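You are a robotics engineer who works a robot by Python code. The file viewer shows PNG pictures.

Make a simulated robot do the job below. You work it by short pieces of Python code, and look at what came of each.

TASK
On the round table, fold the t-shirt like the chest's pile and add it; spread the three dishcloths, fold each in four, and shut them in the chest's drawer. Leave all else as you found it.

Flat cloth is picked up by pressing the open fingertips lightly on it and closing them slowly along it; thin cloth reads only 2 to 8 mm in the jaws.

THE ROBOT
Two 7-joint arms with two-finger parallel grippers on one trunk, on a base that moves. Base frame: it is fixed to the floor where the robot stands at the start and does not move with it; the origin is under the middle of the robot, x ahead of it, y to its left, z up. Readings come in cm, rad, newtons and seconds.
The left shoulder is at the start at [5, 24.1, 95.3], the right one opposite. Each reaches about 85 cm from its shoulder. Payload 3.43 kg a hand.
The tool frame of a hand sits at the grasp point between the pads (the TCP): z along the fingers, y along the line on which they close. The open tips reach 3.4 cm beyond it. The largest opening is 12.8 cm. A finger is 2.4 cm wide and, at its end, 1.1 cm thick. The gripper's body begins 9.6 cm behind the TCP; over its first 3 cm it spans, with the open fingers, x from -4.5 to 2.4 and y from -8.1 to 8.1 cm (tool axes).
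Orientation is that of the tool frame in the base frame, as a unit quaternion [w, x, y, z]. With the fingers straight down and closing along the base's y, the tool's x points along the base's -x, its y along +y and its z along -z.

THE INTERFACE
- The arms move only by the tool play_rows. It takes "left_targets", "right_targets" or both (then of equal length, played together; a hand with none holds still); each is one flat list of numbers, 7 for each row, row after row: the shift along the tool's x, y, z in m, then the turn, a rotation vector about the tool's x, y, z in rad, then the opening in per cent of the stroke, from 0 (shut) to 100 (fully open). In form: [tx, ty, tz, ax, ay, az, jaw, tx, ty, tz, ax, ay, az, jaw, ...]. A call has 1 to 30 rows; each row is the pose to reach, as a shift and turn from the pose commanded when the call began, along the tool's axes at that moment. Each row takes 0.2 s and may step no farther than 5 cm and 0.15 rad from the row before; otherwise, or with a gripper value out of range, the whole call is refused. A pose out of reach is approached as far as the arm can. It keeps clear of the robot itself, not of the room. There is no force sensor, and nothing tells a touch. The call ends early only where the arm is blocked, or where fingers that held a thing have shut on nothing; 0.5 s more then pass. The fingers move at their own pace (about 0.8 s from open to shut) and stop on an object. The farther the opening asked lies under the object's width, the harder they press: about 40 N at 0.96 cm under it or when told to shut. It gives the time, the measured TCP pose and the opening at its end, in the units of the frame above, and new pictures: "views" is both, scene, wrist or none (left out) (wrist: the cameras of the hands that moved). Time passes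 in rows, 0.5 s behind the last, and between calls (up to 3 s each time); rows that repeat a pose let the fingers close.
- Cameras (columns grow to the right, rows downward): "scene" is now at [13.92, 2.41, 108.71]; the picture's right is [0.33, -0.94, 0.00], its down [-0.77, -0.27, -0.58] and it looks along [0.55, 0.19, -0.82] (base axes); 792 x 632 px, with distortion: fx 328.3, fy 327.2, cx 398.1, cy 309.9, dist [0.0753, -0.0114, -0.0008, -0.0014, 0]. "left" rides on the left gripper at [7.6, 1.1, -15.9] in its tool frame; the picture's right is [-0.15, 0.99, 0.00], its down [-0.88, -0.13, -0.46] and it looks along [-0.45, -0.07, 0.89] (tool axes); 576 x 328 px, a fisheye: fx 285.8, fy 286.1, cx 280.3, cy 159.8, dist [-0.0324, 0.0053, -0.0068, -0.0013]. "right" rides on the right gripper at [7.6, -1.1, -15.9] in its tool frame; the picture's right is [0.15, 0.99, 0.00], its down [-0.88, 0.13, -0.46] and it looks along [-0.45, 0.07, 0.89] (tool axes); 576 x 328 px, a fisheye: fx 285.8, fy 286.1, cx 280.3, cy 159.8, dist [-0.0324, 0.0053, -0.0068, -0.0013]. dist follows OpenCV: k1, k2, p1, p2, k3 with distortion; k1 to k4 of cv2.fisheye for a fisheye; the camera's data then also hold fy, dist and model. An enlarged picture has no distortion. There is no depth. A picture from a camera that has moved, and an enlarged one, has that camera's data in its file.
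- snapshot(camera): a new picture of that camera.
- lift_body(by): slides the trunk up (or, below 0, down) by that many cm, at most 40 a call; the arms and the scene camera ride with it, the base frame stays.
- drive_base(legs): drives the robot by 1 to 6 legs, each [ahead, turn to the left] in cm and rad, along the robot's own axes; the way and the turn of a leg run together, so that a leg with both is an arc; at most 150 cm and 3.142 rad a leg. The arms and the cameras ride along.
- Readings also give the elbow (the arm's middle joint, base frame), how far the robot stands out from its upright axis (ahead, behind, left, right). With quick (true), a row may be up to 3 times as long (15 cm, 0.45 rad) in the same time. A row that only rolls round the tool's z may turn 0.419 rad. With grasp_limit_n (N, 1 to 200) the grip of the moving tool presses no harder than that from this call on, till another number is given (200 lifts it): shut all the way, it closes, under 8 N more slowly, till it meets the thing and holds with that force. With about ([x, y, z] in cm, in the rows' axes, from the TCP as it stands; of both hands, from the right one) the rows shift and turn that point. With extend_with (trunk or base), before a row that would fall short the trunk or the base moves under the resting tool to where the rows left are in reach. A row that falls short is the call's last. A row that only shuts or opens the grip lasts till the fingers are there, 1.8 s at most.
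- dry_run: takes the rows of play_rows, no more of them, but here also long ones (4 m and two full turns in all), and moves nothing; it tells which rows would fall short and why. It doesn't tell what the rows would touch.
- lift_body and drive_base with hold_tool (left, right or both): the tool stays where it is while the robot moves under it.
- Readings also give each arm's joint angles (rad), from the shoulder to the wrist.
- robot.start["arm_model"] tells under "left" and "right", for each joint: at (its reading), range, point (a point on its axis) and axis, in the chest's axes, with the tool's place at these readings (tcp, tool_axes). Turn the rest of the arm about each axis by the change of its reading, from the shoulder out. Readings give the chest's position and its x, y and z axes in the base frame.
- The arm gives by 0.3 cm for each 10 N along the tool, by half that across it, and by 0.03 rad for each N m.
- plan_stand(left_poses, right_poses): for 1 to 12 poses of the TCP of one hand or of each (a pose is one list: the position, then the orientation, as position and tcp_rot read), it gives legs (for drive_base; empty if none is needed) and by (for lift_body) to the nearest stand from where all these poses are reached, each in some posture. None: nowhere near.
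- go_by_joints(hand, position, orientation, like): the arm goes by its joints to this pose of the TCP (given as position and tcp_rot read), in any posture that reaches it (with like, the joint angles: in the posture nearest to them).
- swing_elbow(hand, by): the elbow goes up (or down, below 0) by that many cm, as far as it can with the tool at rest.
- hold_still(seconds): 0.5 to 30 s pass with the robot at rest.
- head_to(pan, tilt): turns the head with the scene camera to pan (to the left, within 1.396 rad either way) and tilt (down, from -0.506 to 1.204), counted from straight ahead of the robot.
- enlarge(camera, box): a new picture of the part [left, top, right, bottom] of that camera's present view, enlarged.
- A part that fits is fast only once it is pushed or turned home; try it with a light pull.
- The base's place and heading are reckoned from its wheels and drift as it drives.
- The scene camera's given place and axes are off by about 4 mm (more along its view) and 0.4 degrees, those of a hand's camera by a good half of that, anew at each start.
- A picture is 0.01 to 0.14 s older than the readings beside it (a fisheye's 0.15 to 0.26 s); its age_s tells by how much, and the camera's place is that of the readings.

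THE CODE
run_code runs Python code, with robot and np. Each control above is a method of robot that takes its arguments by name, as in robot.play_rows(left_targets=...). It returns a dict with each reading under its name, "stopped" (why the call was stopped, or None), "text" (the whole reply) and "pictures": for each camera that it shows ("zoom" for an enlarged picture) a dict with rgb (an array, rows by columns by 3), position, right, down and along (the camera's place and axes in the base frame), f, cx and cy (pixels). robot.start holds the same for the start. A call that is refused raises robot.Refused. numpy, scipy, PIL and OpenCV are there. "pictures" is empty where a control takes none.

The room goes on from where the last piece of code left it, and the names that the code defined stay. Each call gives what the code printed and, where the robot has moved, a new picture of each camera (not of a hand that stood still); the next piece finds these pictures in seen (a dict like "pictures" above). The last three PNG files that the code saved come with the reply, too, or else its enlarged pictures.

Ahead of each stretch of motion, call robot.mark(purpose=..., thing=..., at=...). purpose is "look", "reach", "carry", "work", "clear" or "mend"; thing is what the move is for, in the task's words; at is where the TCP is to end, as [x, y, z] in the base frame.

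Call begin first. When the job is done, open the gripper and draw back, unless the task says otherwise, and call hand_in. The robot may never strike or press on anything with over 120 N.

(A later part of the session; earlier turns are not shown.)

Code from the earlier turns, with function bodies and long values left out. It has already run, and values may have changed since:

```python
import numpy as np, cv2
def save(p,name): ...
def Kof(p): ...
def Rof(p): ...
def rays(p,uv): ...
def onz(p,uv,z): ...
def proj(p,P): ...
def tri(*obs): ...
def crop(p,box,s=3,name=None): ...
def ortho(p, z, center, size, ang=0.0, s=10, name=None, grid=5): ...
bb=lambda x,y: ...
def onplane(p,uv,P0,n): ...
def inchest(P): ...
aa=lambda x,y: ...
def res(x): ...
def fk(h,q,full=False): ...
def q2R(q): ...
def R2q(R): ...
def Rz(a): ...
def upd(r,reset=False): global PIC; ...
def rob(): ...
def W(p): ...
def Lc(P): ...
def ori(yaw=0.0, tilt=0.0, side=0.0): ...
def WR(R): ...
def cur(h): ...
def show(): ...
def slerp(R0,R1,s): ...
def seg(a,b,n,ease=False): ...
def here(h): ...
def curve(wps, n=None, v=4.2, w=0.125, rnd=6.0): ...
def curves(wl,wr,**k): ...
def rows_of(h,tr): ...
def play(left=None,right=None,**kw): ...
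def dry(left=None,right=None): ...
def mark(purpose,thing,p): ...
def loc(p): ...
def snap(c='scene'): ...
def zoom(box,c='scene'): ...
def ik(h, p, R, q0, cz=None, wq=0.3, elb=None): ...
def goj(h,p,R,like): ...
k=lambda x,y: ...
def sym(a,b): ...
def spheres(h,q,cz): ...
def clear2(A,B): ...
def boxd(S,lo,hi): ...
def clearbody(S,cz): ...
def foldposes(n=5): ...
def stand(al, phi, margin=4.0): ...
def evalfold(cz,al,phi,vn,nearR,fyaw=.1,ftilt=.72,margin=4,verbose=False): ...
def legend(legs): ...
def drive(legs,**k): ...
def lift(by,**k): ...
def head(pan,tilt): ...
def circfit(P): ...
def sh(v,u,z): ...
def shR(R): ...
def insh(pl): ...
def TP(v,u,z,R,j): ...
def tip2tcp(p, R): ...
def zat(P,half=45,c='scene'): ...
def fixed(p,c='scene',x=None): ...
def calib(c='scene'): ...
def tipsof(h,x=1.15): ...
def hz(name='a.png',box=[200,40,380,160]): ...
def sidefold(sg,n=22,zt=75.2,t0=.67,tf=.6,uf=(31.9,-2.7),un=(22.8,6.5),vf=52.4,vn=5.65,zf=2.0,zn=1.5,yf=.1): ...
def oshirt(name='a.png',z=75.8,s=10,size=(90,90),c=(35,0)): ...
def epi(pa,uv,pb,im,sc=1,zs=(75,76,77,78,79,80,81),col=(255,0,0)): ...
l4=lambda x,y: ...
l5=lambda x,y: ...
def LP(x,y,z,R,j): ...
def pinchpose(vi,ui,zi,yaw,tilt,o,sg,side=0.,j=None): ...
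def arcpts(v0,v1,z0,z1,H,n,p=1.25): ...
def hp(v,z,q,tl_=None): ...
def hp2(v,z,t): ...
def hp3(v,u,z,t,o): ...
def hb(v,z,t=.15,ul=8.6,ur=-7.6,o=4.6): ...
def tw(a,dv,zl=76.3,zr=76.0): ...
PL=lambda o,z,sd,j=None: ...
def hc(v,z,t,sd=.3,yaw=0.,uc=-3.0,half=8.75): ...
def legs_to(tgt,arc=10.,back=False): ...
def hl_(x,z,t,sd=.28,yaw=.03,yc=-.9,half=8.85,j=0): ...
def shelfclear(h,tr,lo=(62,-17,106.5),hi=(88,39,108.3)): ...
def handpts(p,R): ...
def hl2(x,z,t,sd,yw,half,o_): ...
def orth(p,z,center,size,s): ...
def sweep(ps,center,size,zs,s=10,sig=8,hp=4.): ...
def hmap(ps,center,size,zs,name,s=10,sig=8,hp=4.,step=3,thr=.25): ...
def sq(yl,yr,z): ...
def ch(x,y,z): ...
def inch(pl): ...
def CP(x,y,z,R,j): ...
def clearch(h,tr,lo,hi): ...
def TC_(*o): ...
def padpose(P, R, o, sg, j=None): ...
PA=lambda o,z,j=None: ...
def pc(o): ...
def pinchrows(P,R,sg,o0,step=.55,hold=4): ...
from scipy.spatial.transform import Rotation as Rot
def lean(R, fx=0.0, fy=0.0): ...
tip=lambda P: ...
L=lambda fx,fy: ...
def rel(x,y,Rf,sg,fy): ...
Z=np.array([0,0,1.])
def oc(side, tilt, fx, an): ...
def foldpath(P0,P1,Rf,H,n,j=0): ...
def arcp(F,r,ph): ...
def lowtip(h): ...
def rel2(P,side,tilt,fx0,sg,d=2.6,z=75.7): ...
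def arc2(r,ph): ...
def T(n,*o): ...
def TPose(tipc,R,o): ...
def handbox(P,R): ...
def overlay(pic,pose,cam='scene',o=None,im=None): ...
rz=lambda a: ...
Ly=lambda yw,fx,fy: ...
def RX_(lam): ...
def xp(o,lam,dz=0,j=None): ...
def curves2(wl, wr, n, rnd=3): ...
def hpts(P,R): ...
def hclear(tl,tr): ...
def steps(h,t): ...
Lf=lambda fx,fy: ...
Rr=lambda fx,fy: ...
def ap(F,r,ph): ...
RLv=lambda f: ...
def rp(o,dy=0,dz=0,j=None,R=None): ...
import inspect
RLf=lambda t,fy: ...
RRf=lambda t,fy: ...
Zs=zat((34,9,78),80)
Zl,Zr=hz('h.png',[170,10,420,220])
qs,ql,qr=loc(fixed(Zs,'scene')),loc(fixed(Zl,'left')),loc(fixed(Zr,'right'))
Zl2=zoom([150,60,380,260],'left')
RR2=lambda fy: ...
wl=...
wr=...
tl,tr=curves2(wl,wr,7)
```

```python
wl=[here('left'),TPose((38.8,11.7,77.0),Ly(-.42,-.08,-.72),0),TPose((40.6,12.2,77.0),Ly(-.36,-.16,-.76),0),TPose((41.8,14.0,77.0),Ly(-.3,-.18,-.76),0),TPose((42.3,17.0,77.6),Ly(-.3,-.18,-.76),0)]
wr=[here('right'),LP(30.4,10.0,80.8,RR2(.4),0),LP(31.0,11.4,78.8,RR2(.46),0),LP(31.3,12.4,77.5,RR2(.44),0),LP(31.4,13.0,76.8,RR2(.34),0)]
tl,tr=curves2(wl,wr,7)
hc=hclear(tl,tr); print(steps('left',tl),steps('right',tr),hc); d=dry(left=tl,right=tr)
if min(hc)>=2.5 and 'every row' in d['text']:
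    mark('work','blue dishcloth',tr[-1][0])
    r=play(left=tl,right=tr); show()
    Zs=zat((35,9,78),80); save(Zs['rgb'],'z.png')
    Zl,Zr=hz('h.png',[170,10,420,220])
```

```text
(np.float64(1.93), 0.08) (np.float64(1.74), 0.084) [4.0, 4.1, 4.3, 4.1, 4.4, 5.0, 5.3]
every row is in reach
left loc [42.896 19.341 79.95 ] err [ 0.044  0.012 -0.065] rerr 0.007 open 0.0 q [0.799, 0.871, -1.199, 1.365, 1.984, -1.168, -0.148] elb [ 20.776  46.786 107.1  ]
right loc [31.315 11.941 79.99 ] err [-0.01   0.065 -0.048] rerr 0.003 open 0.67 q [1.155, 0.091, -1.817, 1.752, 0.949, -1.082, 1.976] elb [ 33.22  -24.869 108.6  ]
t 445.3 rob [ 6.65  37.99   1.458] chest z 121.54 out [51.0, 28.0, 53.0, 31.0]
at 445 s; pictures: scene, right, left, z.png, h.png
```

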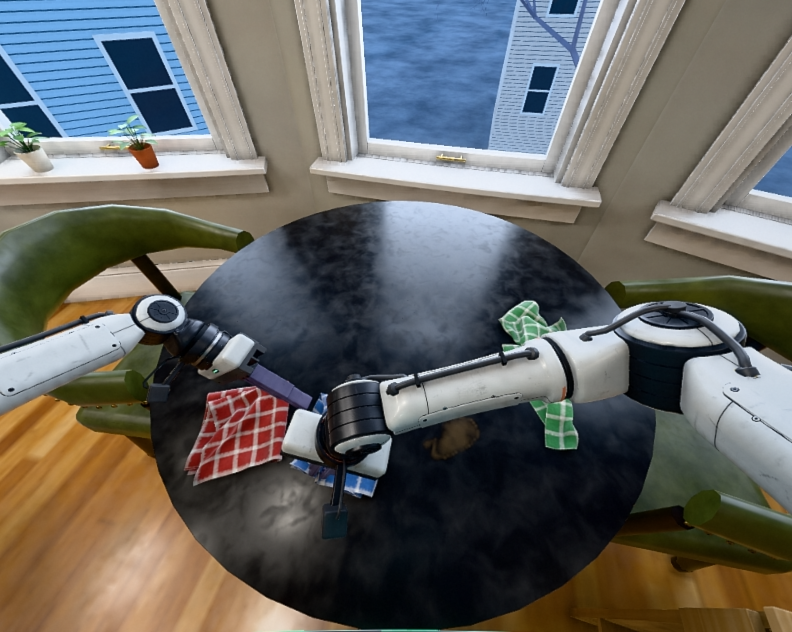

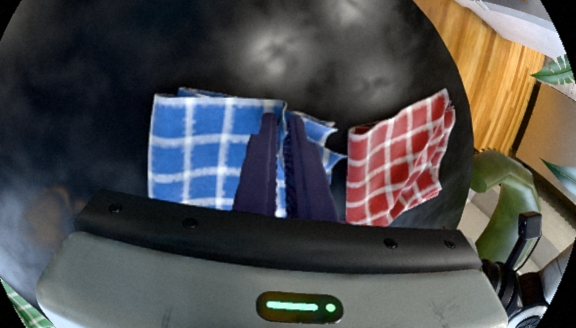

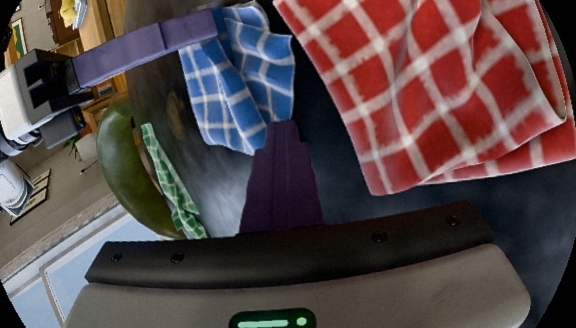

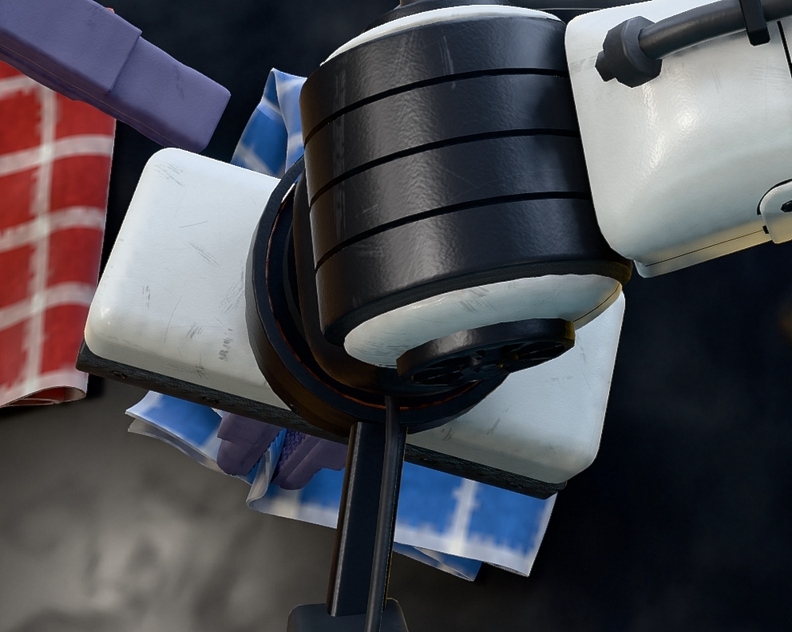

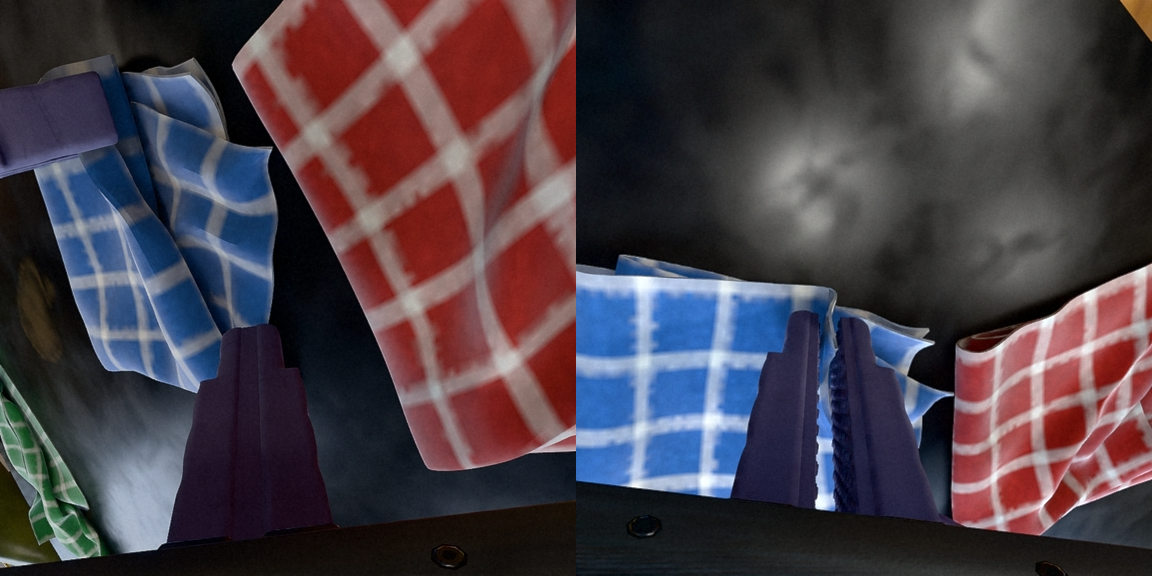

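```python
qs,ql,qr=loc(fixed(Zs,'scene')),loc(fixed(Zl,'left')),loc(fixed(Zr,'right'))
T('base near2',(qs,(125,412)),(qr,(934-576,342)))
T('base near1',(qs,(128,431)),(ql,(193,58)),(qr,(930-576,328)))
T('inner corner',(ql,(272,147)),(qr,(954-576,395)))
print('base far',onz(qs,(273,68),75.4).round(1))
print('inner fold',onz(qs,(473,580),75.5).round(1),'outer fold',onz(qs,(528,575),75.7).round(1),'outer edge',onz(qs,(250,503),76.7).round(1))
print('far fold',onz(ql,(103,368),75.7).round(1), 'far edge',onz(ql,(195,390),76).round(1))
T('hem',(ql,(113,55)),(qr,(833-576,290)))
print(lowtip('right'))
```

```text
base near2 [32.59 18.24 76.07] [0.02, 0.02]
base near1 [32.06 18.03 75.92] [0.02, 0.12, 0.1]
inner corner [35.76 19.82 75.77] [0.05, 0.05]
base far [45.7 15.4 75.4]
inner fold [27.7  6.1 75.5] outer fold [27.9  4.3 75.7] outer edge [29.7 13.4 76.7]
far fold [42.3 -0.7 75.7] far edge [44.1  9.4 76. ]
hem [29.89 13.72 75.76] [0.09, 0.09]
[31.4   13.    76.824]
at 445 s; pictures: none, as the robot has not moved
```

```python
RR3=lambda fy:lean(ori(-0.25,0.04),0,fy)
tr=[LP(32.4,13.8,76.6,RR3(.3),0),LP(33.1,14.2,76.2,RR3(.25),0)]
tr+=[TPose((33.7,14.3,76.35),RR3(.2),1.5),TPose((33.8,14.7,76.3),RR3(.16),1.9),TPose((34.2,16.2,76.25),RR3(.16),1.9),TPose((34.7,18.0,76.25),RR3(.2),1.9),TPose((35.1,19.6,76.4),RR3(.26),1.9),TPose((35.0,19.5,79.3),RR3(.33),1.9),TPose((34.3,17.0,82.5),RR3(.36),1.9)]
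tl=curve([here('left'),TPose((43.0,20.5,81),Ly(-.3,-.18,-.72),0.8),TPose((44.0,24.5,84),Ly(-.3,-.15,-.66),1.5)],n=len(tr))
hc=hclear(tl,tr); print(steps('left',tl),steps('right',tr),hc); d=dry(left=tl,right=tr)
if min(hc)>=2.5 and 'every row' in d['text']:
    mark('work','blue dishcloth',tr[-1][0])
    r=play(left=tl,right=tr); show()
    Zs=zat((37,10,78),80); save(Zs['rgb'],'z.png')
    Zl,Zr=hz('h.png',[130,10,400,240])
```

```text
(np.float64(1.77), 0.02) (np.float64(4.15), 0.112) [4.3, 3.7, 3.8, 3.8, 3.9, 4.4, 5.0, 5.5, 7.5]
every row is in reach
left loc [44.523 26.56  86.61 ] err [ 0.051 -0.016 -0.041] rerr 0.004 open 1.5 q [0.946, 1.021, -1.192, 1.417, 1.979, -1.318, -0.098] elb [ 19.843  49.689 111.8  ]
right loc [34.159 15.886 85.7  ] err [-0.009  0.051  0.009] rerr 0.003 open 1.86 q [1.218, 0.005, -1.669, 1.634, 1.138, -1.154, 1.936] elb [ 34.022 -22.171 110.7  ]
t 447.8 rob [ 6.64  37.99   1.458] chest z 121.57 out [52.0, 28.0, 56.0, 29.0]
at 448 s; pictures: scene, right, left, z.png, h.png
```

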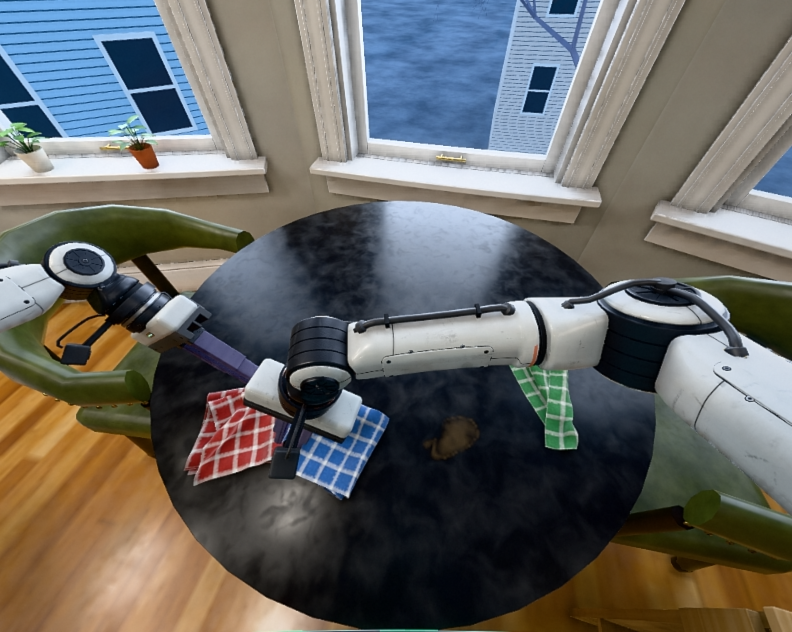

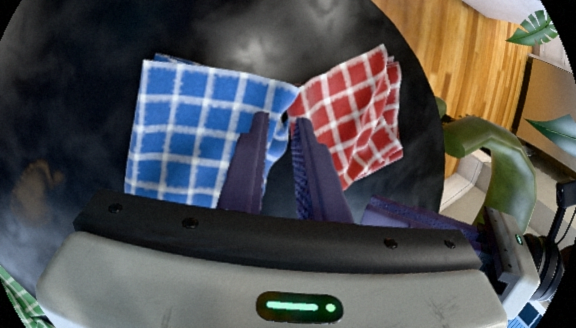

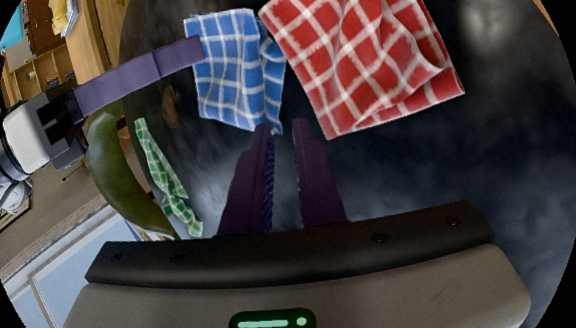

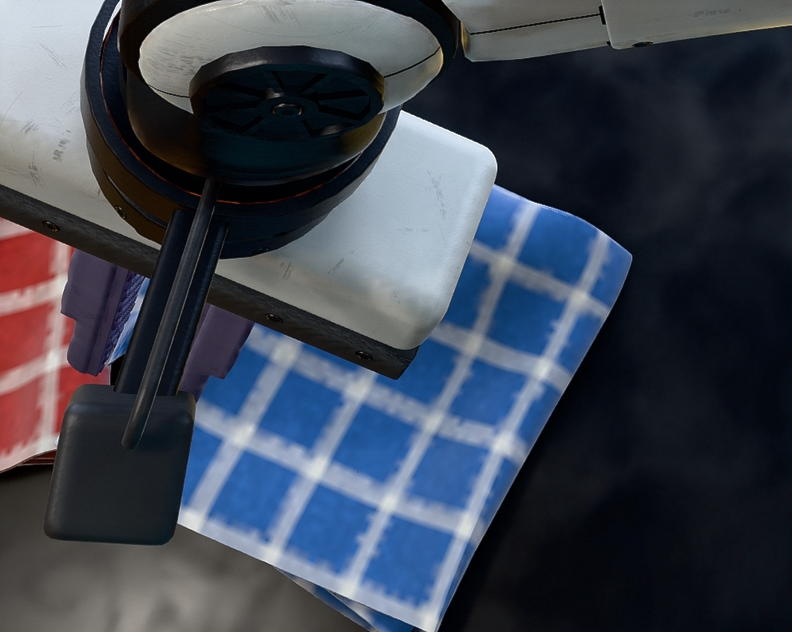

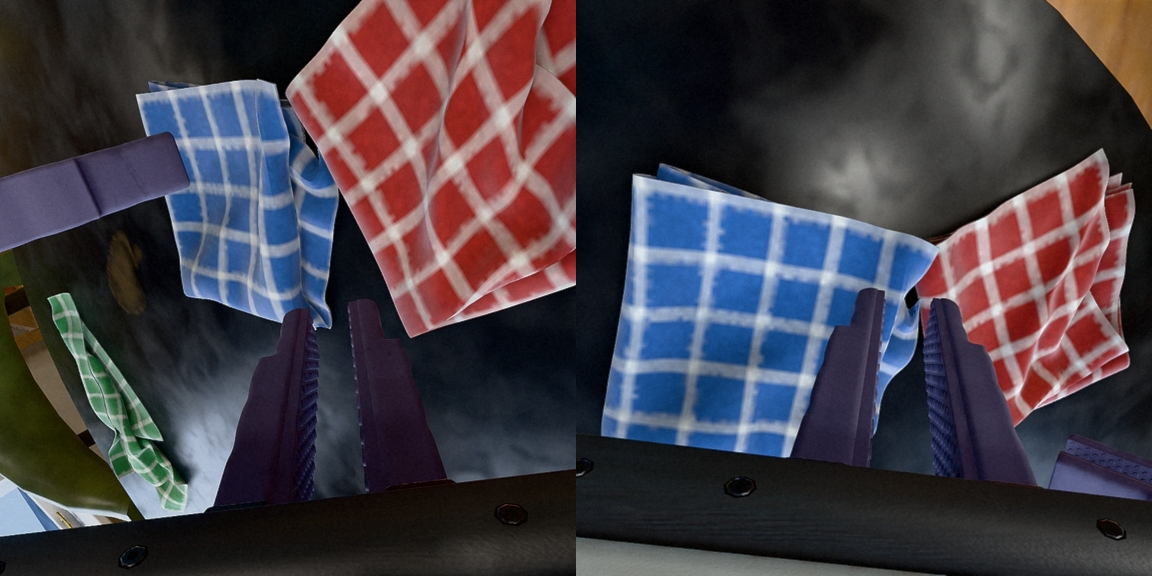

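```python
wr=[here('right'),LP(33.5,8,86.5,Ly(-.15,0,.3),pc(2.5)),LP(32,-14,88,Ly(.1,0,.12),pc(3.8)),LP(33.0,-28.5,84.5,Ly(.2,0.1,0),pc(4.2))]
tr=curve(wr)
print(len(tr),steps('right',tr)); d=dry(right=tr)
if 'every row' in d['text']:
    mark('reach','green dishcloth',tr[-1][0])
    r=play(right=tr); show()
    Zb=zat((38,18,76),110); save(Zb['rgb'],'b.png')
    Zs=zat((52,-26,76),85); save(Zs['rgb'],'z.png')
```

```text
13 (np.float64(4.04), 0.058)
every row is in reach
left loc [44.53  26.591 86.59 ] err [ 0.058  0.015 -0.061] rerr 0.004 open 1.5 q [0.946, 1.021, -1.192, 1.417, 1.981, -1.319, -0.098] elb [ 19.843  49.689 111.7  ]
right loc [ 33.403 -28.35   87.91 ] err [ 0.011  0.001 -0.086] rerr 0.003 open 3.98 q [1.401, 1.272, -1.792, 2.313, 1.176, -1.279, 0.906] elb [ 15.778 -53.021 119.2  ]
t 450.8 rob [ 6.64  37.99   1.458] chest z 121.51 out [52.0, 28.0, 56.0, 60.0]
at 451 s; pictures: scene, right, b.png, z.png
```

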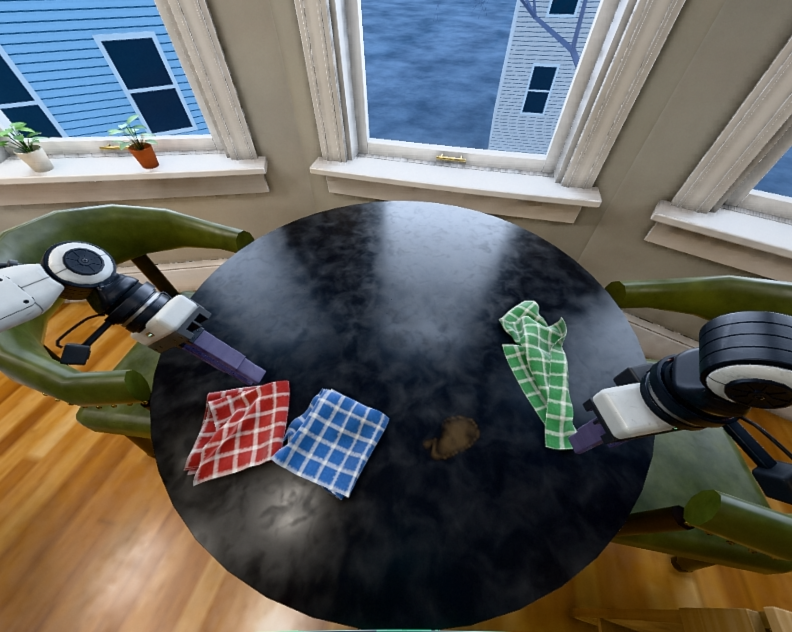

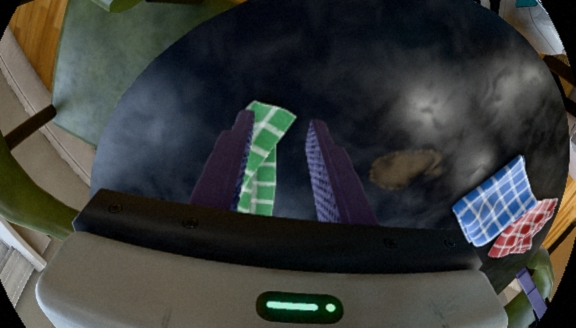

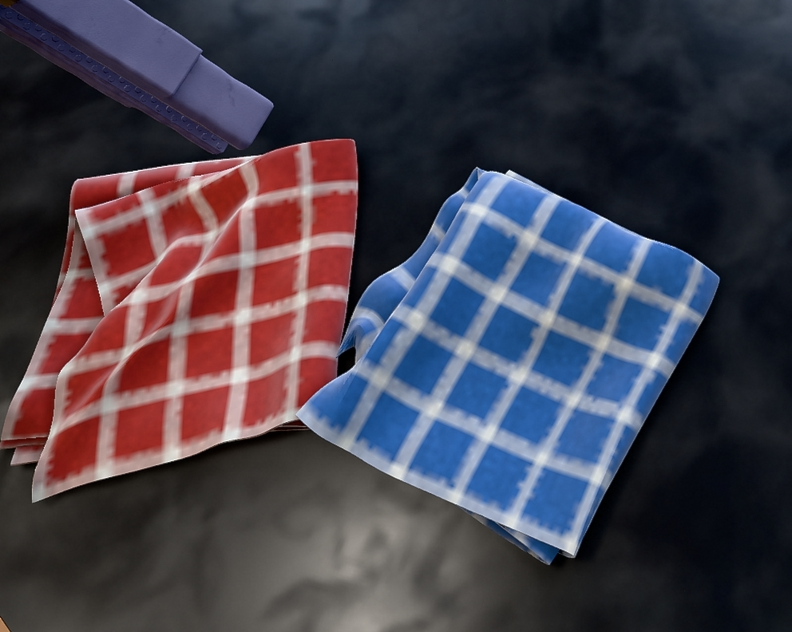

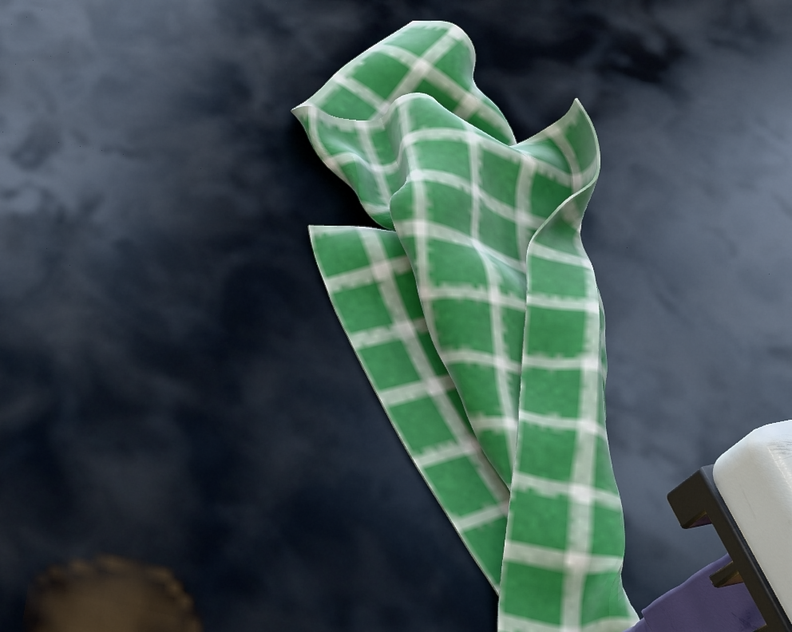

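```python
Zs=zat((40,-27,76),40); save(Zs['rgb'],'z.png')
Zr=zoom([215,85,335,220],'right'); save(Zr['rgb'],'a.png')
ps=snap(); qs0=loc(fixed(ps,'scene'))
Zg=zat((50,-26,76),110); qg=loc(fixed(Zg,'scene')); ortho(qg,75.3,(51,-26),44,0,18,'o.png',5)
```

```text
Traceback (most recent call last):
  File "code226", line 5, in <module>
    Zg=zat((50,-26,76),110); qg=loc(fixed(Zg,'scene')); ortho(qg,75.3,(51,-26),44,0,18,'o.png',5)
                                                        ~~~~~^^^^^^^^^^^^^^^^^^^^^^^^^^^^^^^^^^^^
TypeError: 'int' object is not subscriptable
at 451 s; pictures: z.png, a.png
```

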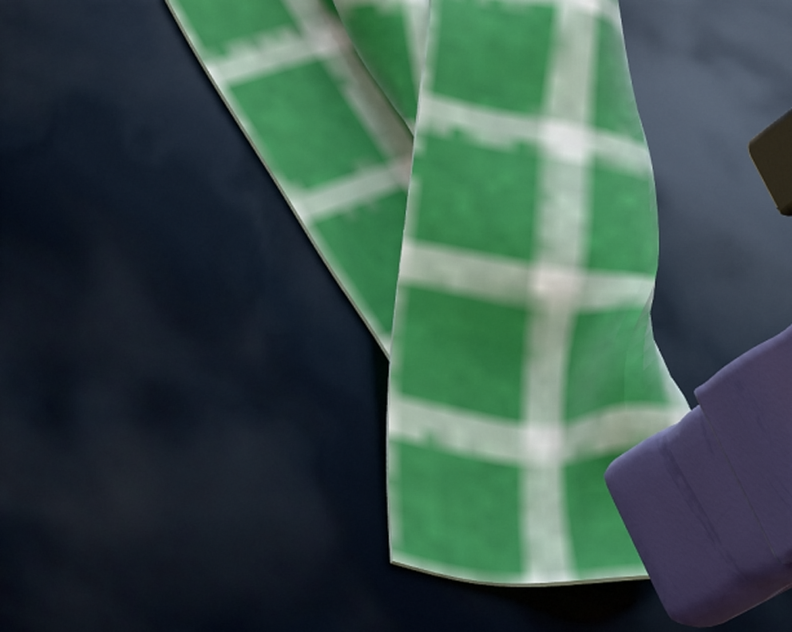

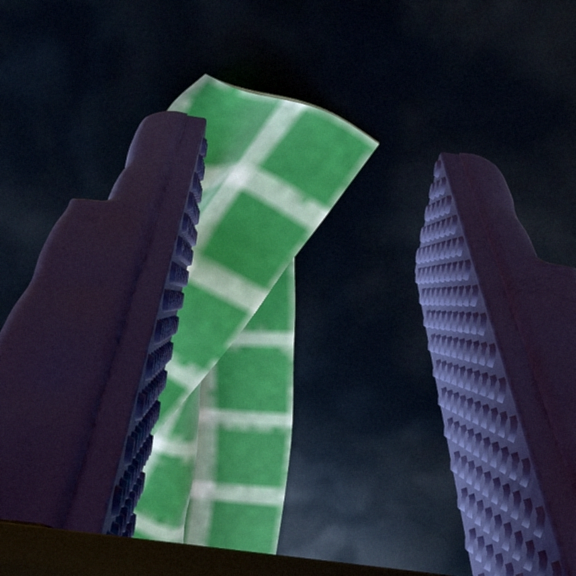

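```python
qs,qr=loc(fixed(Zs,'scene')),loc(fixed(Zr,'right'))
A=T('A',(qs,(390,562)),(qr,(379,144)))
A1=T('A edge line1',(qs,(548,583)),(qr,(296,103)))
A2=T('A side line1',(qs,(387,415)),(qr,(322,222)))
T('A cross',(qs,(543,445)),(qr,(240,175)))
T('A side line2',(qs,(400,260)),(qr,(258,306)))
print('near right',onz(qr,(206,74),75.4).round(1))
print('lower edge',onz(qs,(305,218),75.15).round(1),onz(qs,(213,75),75.15).round(1),onz(qs,(388,358),75.15).round(1))
ZB=zat((55,-21,75.2),35); save(ZB['rgb'],'b.png'); qB=loc(fixed(ZB,'scene'))
ortho(qg,75.3,(51,-26),(44,44),0,18,'o.png',5)
```

```text
A [ 36.32 -25.89  74.62] [0.02, 0.02]
A edge line1 [ 35.77 -28.35  75.22] [0.03, 0.03]
A side line1 [ 38.93 -26.51  74.79] [0.01, 0.01]
A cross [ 38.23 -29.05  75.16] [0.01, 0.01]
A side line2 [ 41.71 -27.35  75.36] [0.04, 0.04]
near right [ 35.8 -30.7  75.4]
lower edge [ 42.6 -25.8  75.2] [ 45.6 -24.8  75.2] [ 39.9 -26.7  75.2]
at 451 s; pictures: b.png, o.png
```

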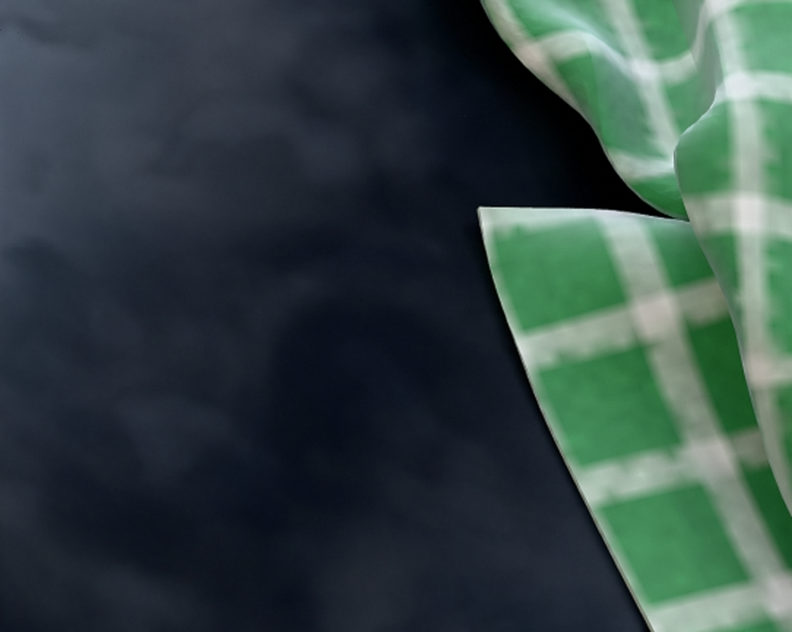

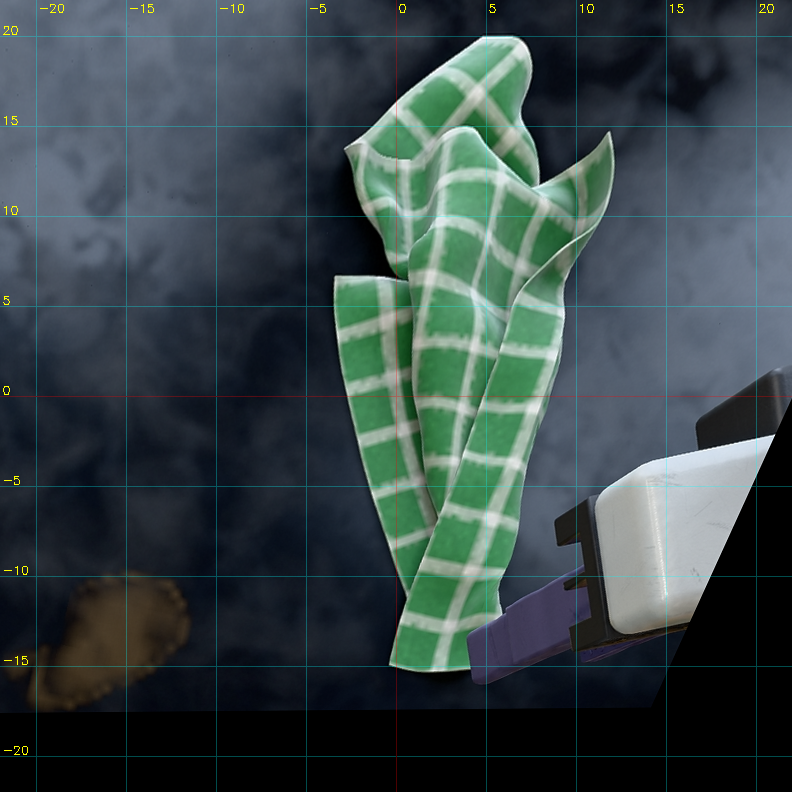

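```python
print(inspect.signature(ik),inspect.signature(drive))
def tryp(h,pose):
    t=curve([here(h),pose],n=1,v=1e4,w=1e4) if False else [pose]
    import io,contextlib
    with contextlib.redirect_stdout(io.StringIO()):
        d=dry(**{h:t})
    return d['text'][:160].replace('\n',' | ')
for x in (58,61,64):
    for fx in (0,0.12):
        print(x,fx,'R',tryp('right',LP(x,-19,75,Ly(np.pi/2,fx,0),30)),' L',tryp('left',LP(x,6,75,Ly(-np.pi/2,fx,0),30)))
print(tryp('right',LP(62,-5,75,Ly(0.38,0.0,0),30)))
print(tryp('right',LP(62,-5,75,ori(0.38,0.3),30)))
print(tryp('right',LP(66,-19,105,Ly(-np.pi/2,.5,0),30)))
print(tryp('right',LP(32,-19,76,Ly(-np.pi/2,.25,0),30)))
print(tryp('left',LP(46,-15,75,oc(1,.2,0,.24),30)))
```

```text
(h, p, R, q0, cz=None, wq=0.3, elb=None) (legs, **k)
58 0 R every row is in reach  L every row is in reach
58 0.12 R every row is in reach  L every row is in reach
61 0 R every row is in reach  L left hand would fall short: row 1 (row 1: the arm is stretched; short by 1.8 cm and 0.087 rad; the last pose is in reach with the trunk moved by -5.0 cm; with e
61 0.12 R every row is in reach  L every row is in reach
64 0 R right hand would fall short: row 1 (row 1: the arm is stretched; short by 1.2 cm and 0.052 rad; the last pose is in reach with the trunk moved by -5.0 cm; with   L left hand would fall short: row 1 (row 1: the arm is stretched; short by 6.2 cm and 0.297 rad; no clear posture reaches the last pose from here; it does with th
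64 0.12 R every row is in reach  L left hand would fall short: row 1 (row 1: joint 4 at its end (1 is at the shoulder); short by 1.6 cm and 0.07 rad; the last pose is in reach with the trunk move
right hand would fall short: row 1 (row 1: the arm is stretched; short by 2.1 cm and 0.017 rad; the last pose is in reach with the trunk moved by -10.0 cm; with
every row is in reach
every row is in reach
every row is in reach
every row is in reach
at 451 s; pictures: scene
```

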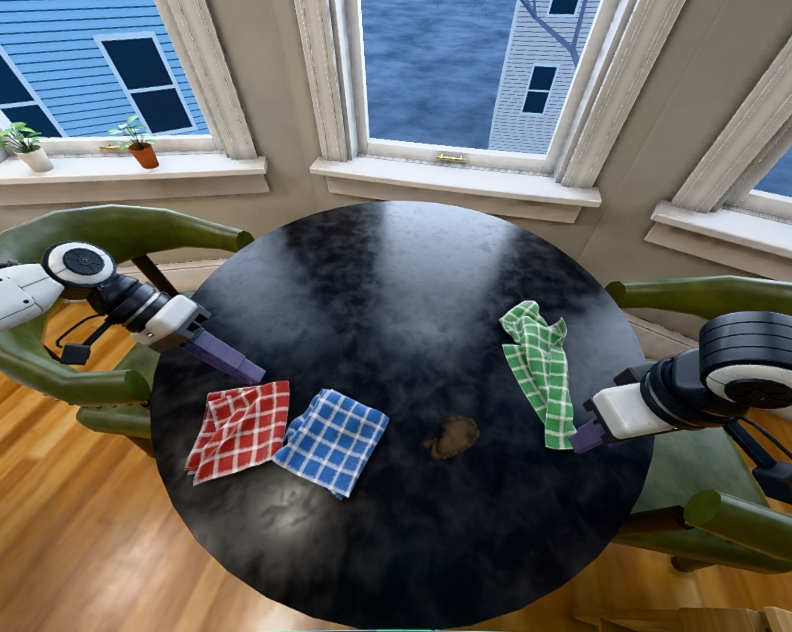

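```python
Aw,Bw=W(np.array([36.1,-25.6,75.3])),W(np.array([57.7,-22.6,75.15]))
TCw=W(np.array([65.1,-0.6,75.05]))
mark('reach','green dishcloth',np.array([33.4,-28.3,87.9]))
r=drive([[-3,-0.3]]); print(r['stopped']); show()
print(Lc(Aw),Lc(Bw),Lc(TCw))
Zg=zat((50,0,76),190); qg=loc(fixed(Zg,'scene')); ortho(qg,75.3,(50,0),(56,56),0,14,'o.png',5)
```

```text
None
left loc [44.311 26.222 86.61 ] err [0. 0. 0.] rerr 0.000 open 1.5 q [0.946, 1.019, -1.19, 1.417, 1.979, -1.319, -0.098] elb [ 19.641  49.414 111.7  ]
right loc [ 32.961 -28.613  87.92 ] err [0. 0. 0.] rerr 0.000 open 3.98 q [1.4, 1.271, -1.791, 2.313, 1.175, -1.283, 0.911] elb [ 15.32  -53.276 119.2  ]
t 452.4 rob [ 5.81  35.41   1.164] chest z 121.51 out [52.0, 28.0, 56.0, 60.0]
[ 44.667 -13.782  75.3  ] [64.471 -4.651 75.15 ] [65.178 18.549 75.05 ]
at 452 s; pictures: scene, right, left, o.png
```

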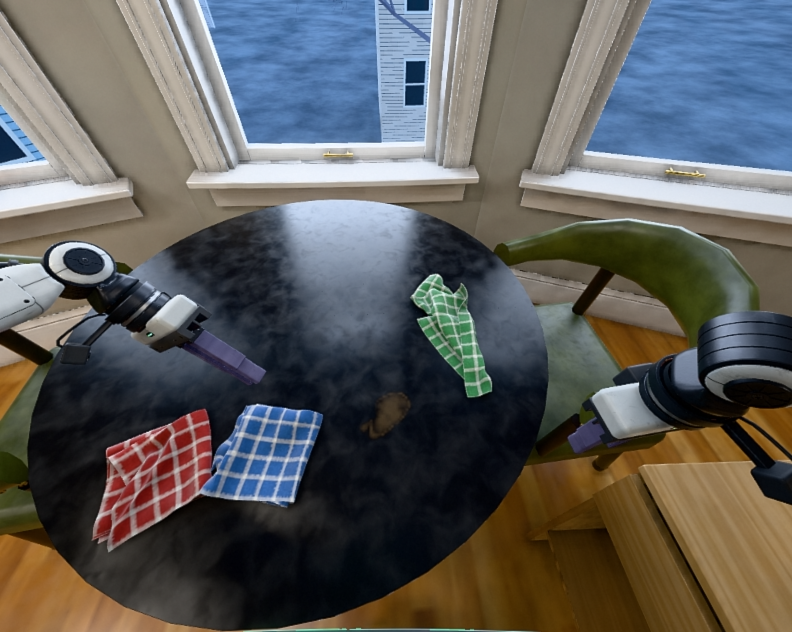

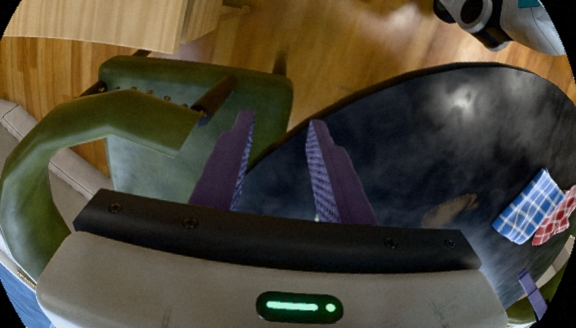

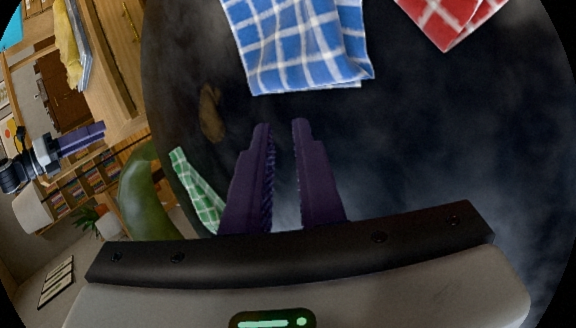

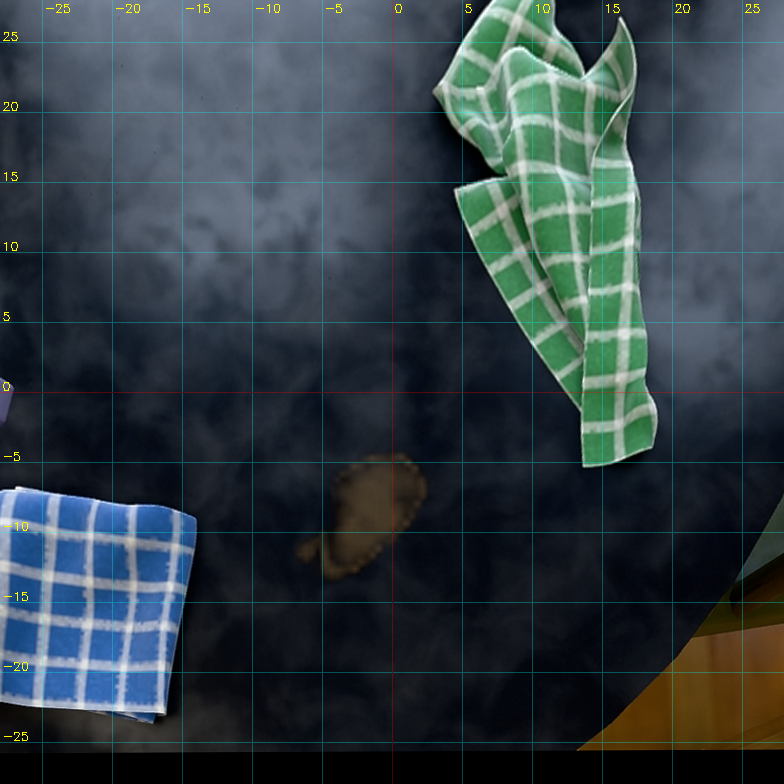

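```python
def Rt(yaw,t,dirn):  # closing axis by yaw; tips tilted by t toward heading dirn
    return Rot.from_rotvec(np.array([np.sin(dirn),-np.cos(dirn),0])*t).as_matrix()@ori(yaw,0)
RB=Rt(np.pi+0.42,0.3,0.42); print(RB.round(2))
wr=[here('right'),LP(42,-25,87,Rt(1.3,0.15,0.4),pc(4.0)),LP(53,-16,86,Rt(2.5,0.25,0.42),pc(4.0)),LP(61.0,-5.6,81.5,RB,pc(4.0))]
tr=curve(wr,w=0.145)
RA=oc(1,0.42,0,0.25)
wl=[here('left'),LP(42,13,85.5,Ly(-.8,-.05,-.5),pc(3)),LP(40,2,84,RA,pc(4.2))]
tl=curve(wl,n=len(tr))
hc=hclear(tl,tr); print(len(tr),steps('left',tl),steps('right',tr),min(hc)); d=dry(left=tl,right=tr)
```

```text
[[ 0.87  0.41  0.27]
 [ 0.39 -0.91  0.12]
 [ 0.3  -0.   -0.96]]
25 (np.float64(1.23), 0.054) (np.float64(1.99), 0.145) 4.9
right hand would fall short: row 23 (row 23: the arm would meet the robot's body; short by 0.0 cm and 0.07 rad; another posture of the arm reaches the last pose; with extend_with the robot looks for a place from which the rows are in reach)
at 452 s; pictures: scene
```

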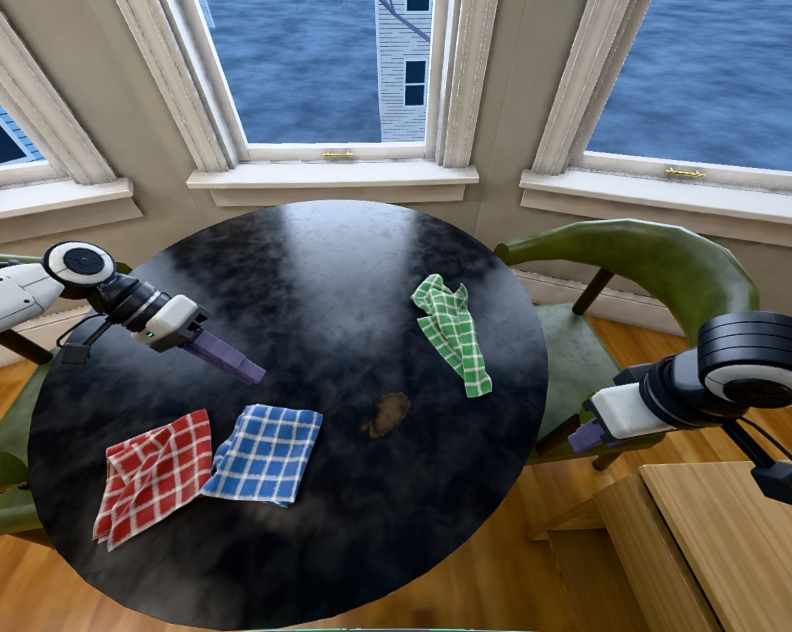

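```python
d=dry(right=tr)
for t in (0.3,0.45):
  for yw in (0.42,np.pi+0.42):
    RB=Rt(yw,t,0.42)
    wr=[here('right'),LP(42,-25,87,Rt(0.2+(yw-.2)*.33,0.15,0.4),pc(4.0)),LP(53,-16,86,Rt(0.2+(yw-.2)*.7,0.3,0.42),pc(4.0)),LP(61.0,-5.6,81.5,RB,pc(4.0)),LP(62.0,-6.8,75,RB,pc(4.0))]
    tr=curve(wr,w=0.145); print(t,yw,len(tr)); d=dry(right=tr)
```

```text
right hand would fall short: row 23 (row 23: the arm would meet the robot's body; short by 0.0 cm and 0.07 rad; another posture of the arm reaches the last pose; with extend_with the robot looks for a place from which the rows are in reach)
0.3 0.42 13
every row is in reach
0.3 3.561592653589793 27
every row is in reach
0.45 0.42 13
every row is in reach
0.45 3.561592653589793 27
every row is in reach
at 452 s; pictures: scene
```

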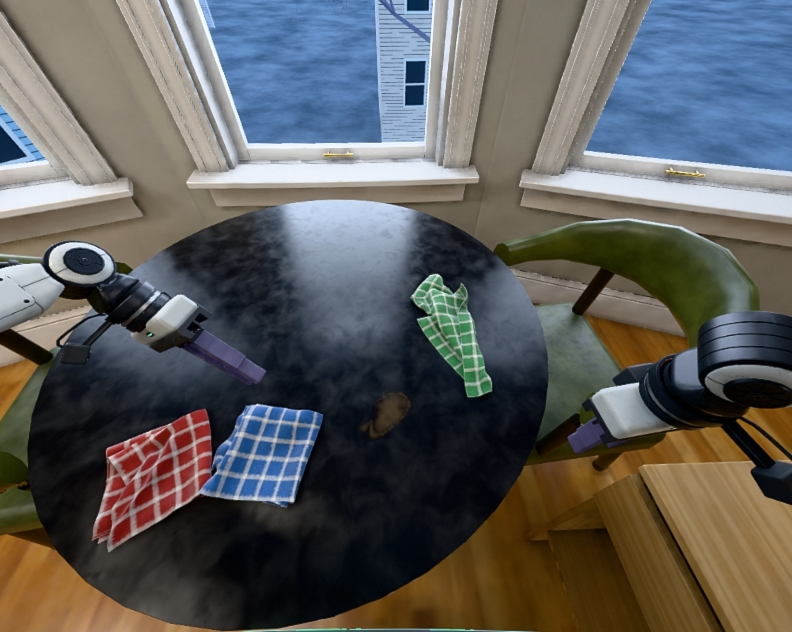

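```python
RB=Rt(np.pi+0.42,0.38,0.42); yw=np.pi+.42
wr=[here('right'),LP(42,-25,87,Rt(0.2+(yw-.2)*.33,0.15,0.4),pc(4.0)),LP(53,-16,86,Rt(0.2+(yw-.2)*.7,0.33,0.42),pc(4.0)),LP(60.5,-5.4,80.5,RB,pc(4.0))]
tr=curve(wr,w=0.145)
wl=[here('left'),LP(41,15,85.5,Ly(-.8,-.05,-.55),pc(3)),LP(38.5,4,84,RA,pc(4.2))]
tl=curve(wl,n=len(tr))
hc=hclear(tl,tr); print(len(tr),steps('left',tl),steps('right',tr),min(hc)); d=dry(left=tl,right=tr)
if min(hc)>=2.5 and 'every row' in d['text']:
    mark('reach','green dishcloth',tr[-1][0])
    r=play(left=tl,right=tr); show()
    Zs=zat((62,-7,76),45); save(Zs['rgb'],'z.png')
    Zr=zoom([200,50,380,230],'right'); save(Zr['rgb'],'a.png')
```

```text
25 (np.float64(1.1), 0.054) (np.float64(2.11), 0.145) 6.9
every row is in reach
left loc [38.498  4.363 87.56 ] err [ 0.081  0.037 -0.013] rerr 0.009 open 4.09 q [1.045, 0.691, -1.4, 2.042, 1.14, -1.176, -0.003] elb [ 26.595  42.254 109.2  ]
right loc [60.296 -5.353 84.1  ] err [-0.027  0.126  0.016] rerr 0.003 open 3.98 q [1.447, 0.267, -1.899, 1.21, 1.335, -0.88, -2.471] elb [ 34.732 -30.617 117.1  ]
t 458.0 rob [ 5.8   35.4    1.162] chest z 121.51 out [64.0, 28.0, 49.0, 38.0]
at 458 s; pictures: scene, right, left, z.png, a.png
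```

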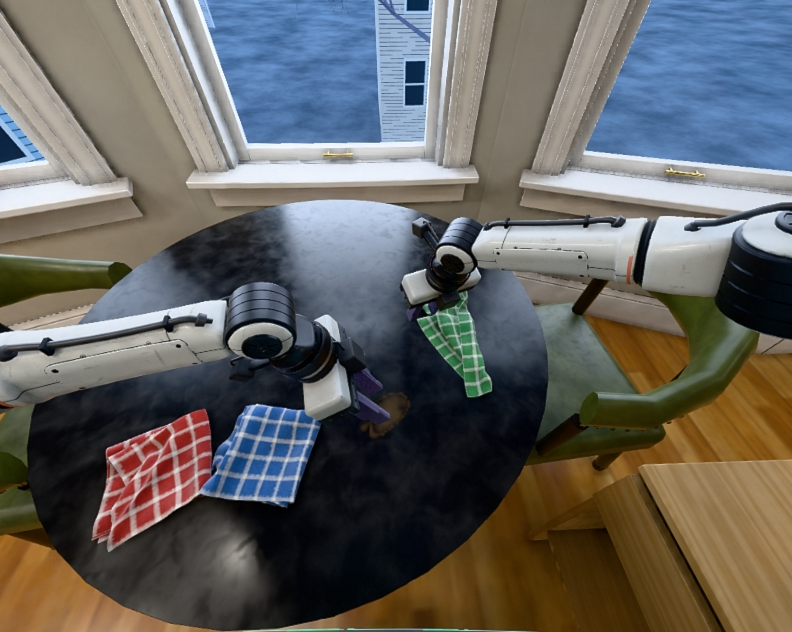

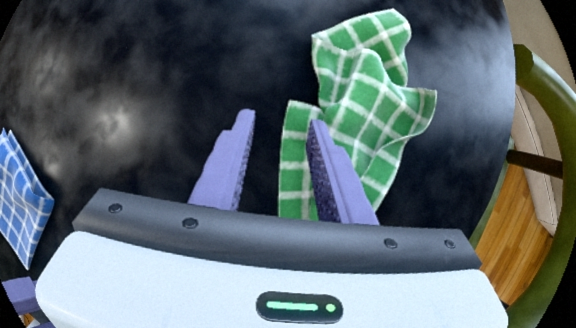

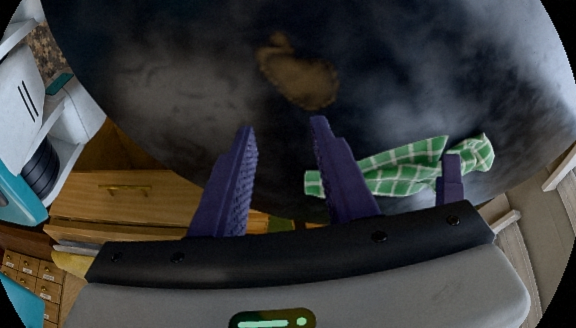

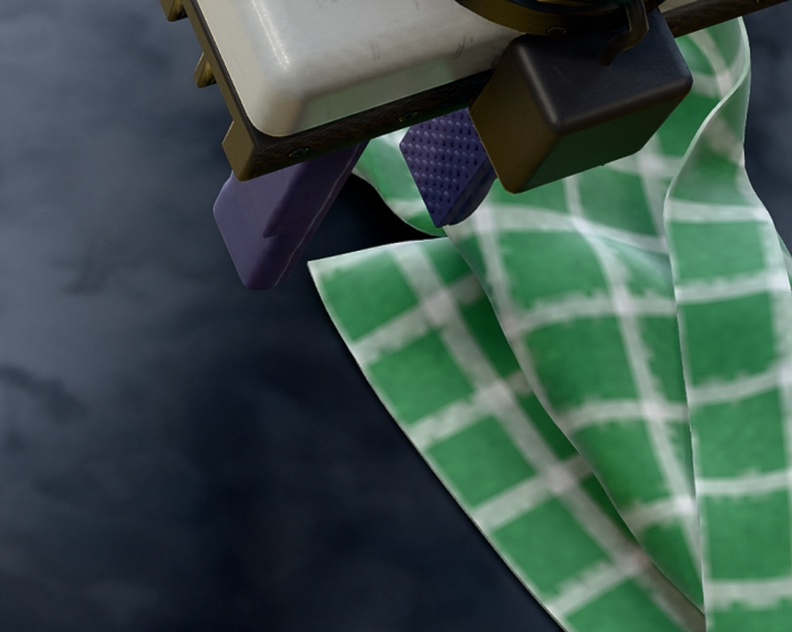

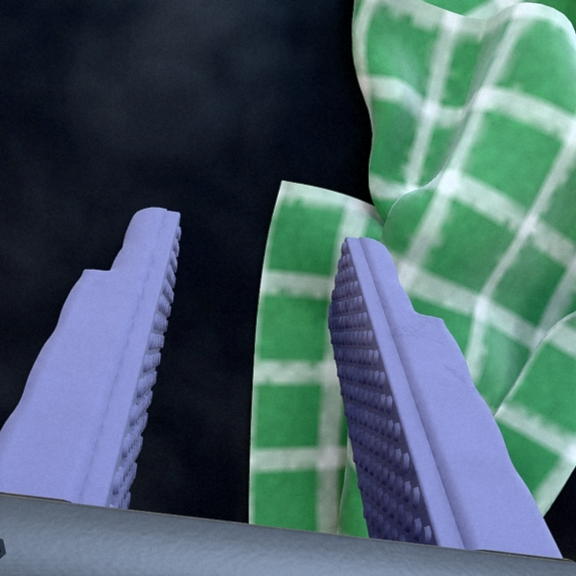

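```python
qs,qr=loc(fixed(Zs,'scene')),loc(fixed(Zr,'right'))
B=T('B',(qs,(308,261)),(qr,(282,181)))
B1=T('B1',(qs,(352,355)),(qr,(259,283)))
B2=T('B2',(qs,(408,440)),(qr,(253,369)))
T('far line',(qs,(408,243)),(qr,(358,199)))
T('ridge cross',(qs,(485,205)),(qr,(450,180)))
for uv in [(282,181),(259,283),(253,369),(358,199),(385,222)]: print(onz(qr,uv,75.15).round(2))
for uv in [(308,261),(352,355),(408,440)]: print(onz(qs,uv,75.15).round(2))
for z in (76,77,78): print(z,onz(qs,(482,285),z).round(1),onz(qr,(385,235),z).round(1))
```

```text
B [64.36 -4.34 75.44] [0.0, 0.0]
B1 [61.31 -5.41 75.27] [0.0, 0.0]
B2 [58.87 -6.75 74.87] [0.02, 0.02]
far line [65.2  -6.88 75.2 ] [0.21, 0.21]
ridge cross [67.58 -9.27 74.  ] [0.2, 0.2]
[64.4  -4.34 75.15]
[61.32 -5.42 75.15]
[58.89 -6.7  75.15]
[65.21 -6.68 75.15]
[65.06 -7.8  75.15]
[64.6  -4.36 75.15]
[61.4  -5.42 75.15]
[58.66 -6.74 75.15]
76 [63.1 -8.9 76. ] [64.6 -7.9 76. ]
77 [62.3 -8.7 77. ] [64.4 -7.7 77. ]
78 [61.5 -8.6 78. ] [64.3 -7.6 78. ]
at 458 s; pictures: none, as the robot has not moved
```

```python
RB=Rt(np.pi+0.39,0.38,0.39)
u=np.array([-np.cos(.38),-np.sin(.38),0]); n=np.array([np.sin(.38),-np.cos(.38),0])
Bp=np.array([64.42,-4.34,74.93]); PB=Bp+2.9*u+3.15*n
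tr=[padpose(PB-1.6*n+Z*3.2,RB,4.2,1),padpose(PB-1.5*n+Z*1.2,RB,4.2,1),padpose(PB-0.7*n+Z*.75,RB,4.2,1),padpose(PB+Z*.6,RB,4.2,1),padpose(PB,RB,4.2,1)]+pinchrows(PB,RB,1,4.2)
print(steps('right',tr),hclear([here('left')]*len(tr),tr)[-1]); d=dry(right=tr)
save(overlay(Zr,tr[4],'right'),'a.png')
if 'every row' in d['text']:
    mark('reach','green dishcloth',tr[-1][0])
    r=play(right=tr); show()
    Zs=zat((62,-7,76),45); save(Zs['rgb'],'z.png')
    Zr=zoom([200,50,380,230],'right'); save(Zr['rgb'],'b.png')
```

```text
(np.float64(2.62), 0.03) 12.6
every row is in reach
left loc [38.441  4.393 87.59 ] err [0.025 0.067 0.017] rerr 0.009 open 4.09 q [1.045, 0.691, -1.4, 2.042, 1.14, -1.176, -0.002] elb [ 26.595  42.254 109.2  ]
right loc [62.713 -8.164 78.76 ] err [0.034 0.158 0.246] rerr 0.007 open 0.0 q [1.318, 0.232, -1.871, 0.983, 1.361, -0.794, -2.635] elb [ 34.163 -29.555 113.3  ]
t 461.0 rob [ 5.8   35.4    1.162] chest z 121.5 out [66.0, 28.0, 49.0, 37.0]
at 461 s; pictures: scene, right, a.png, z.png, b.png
```

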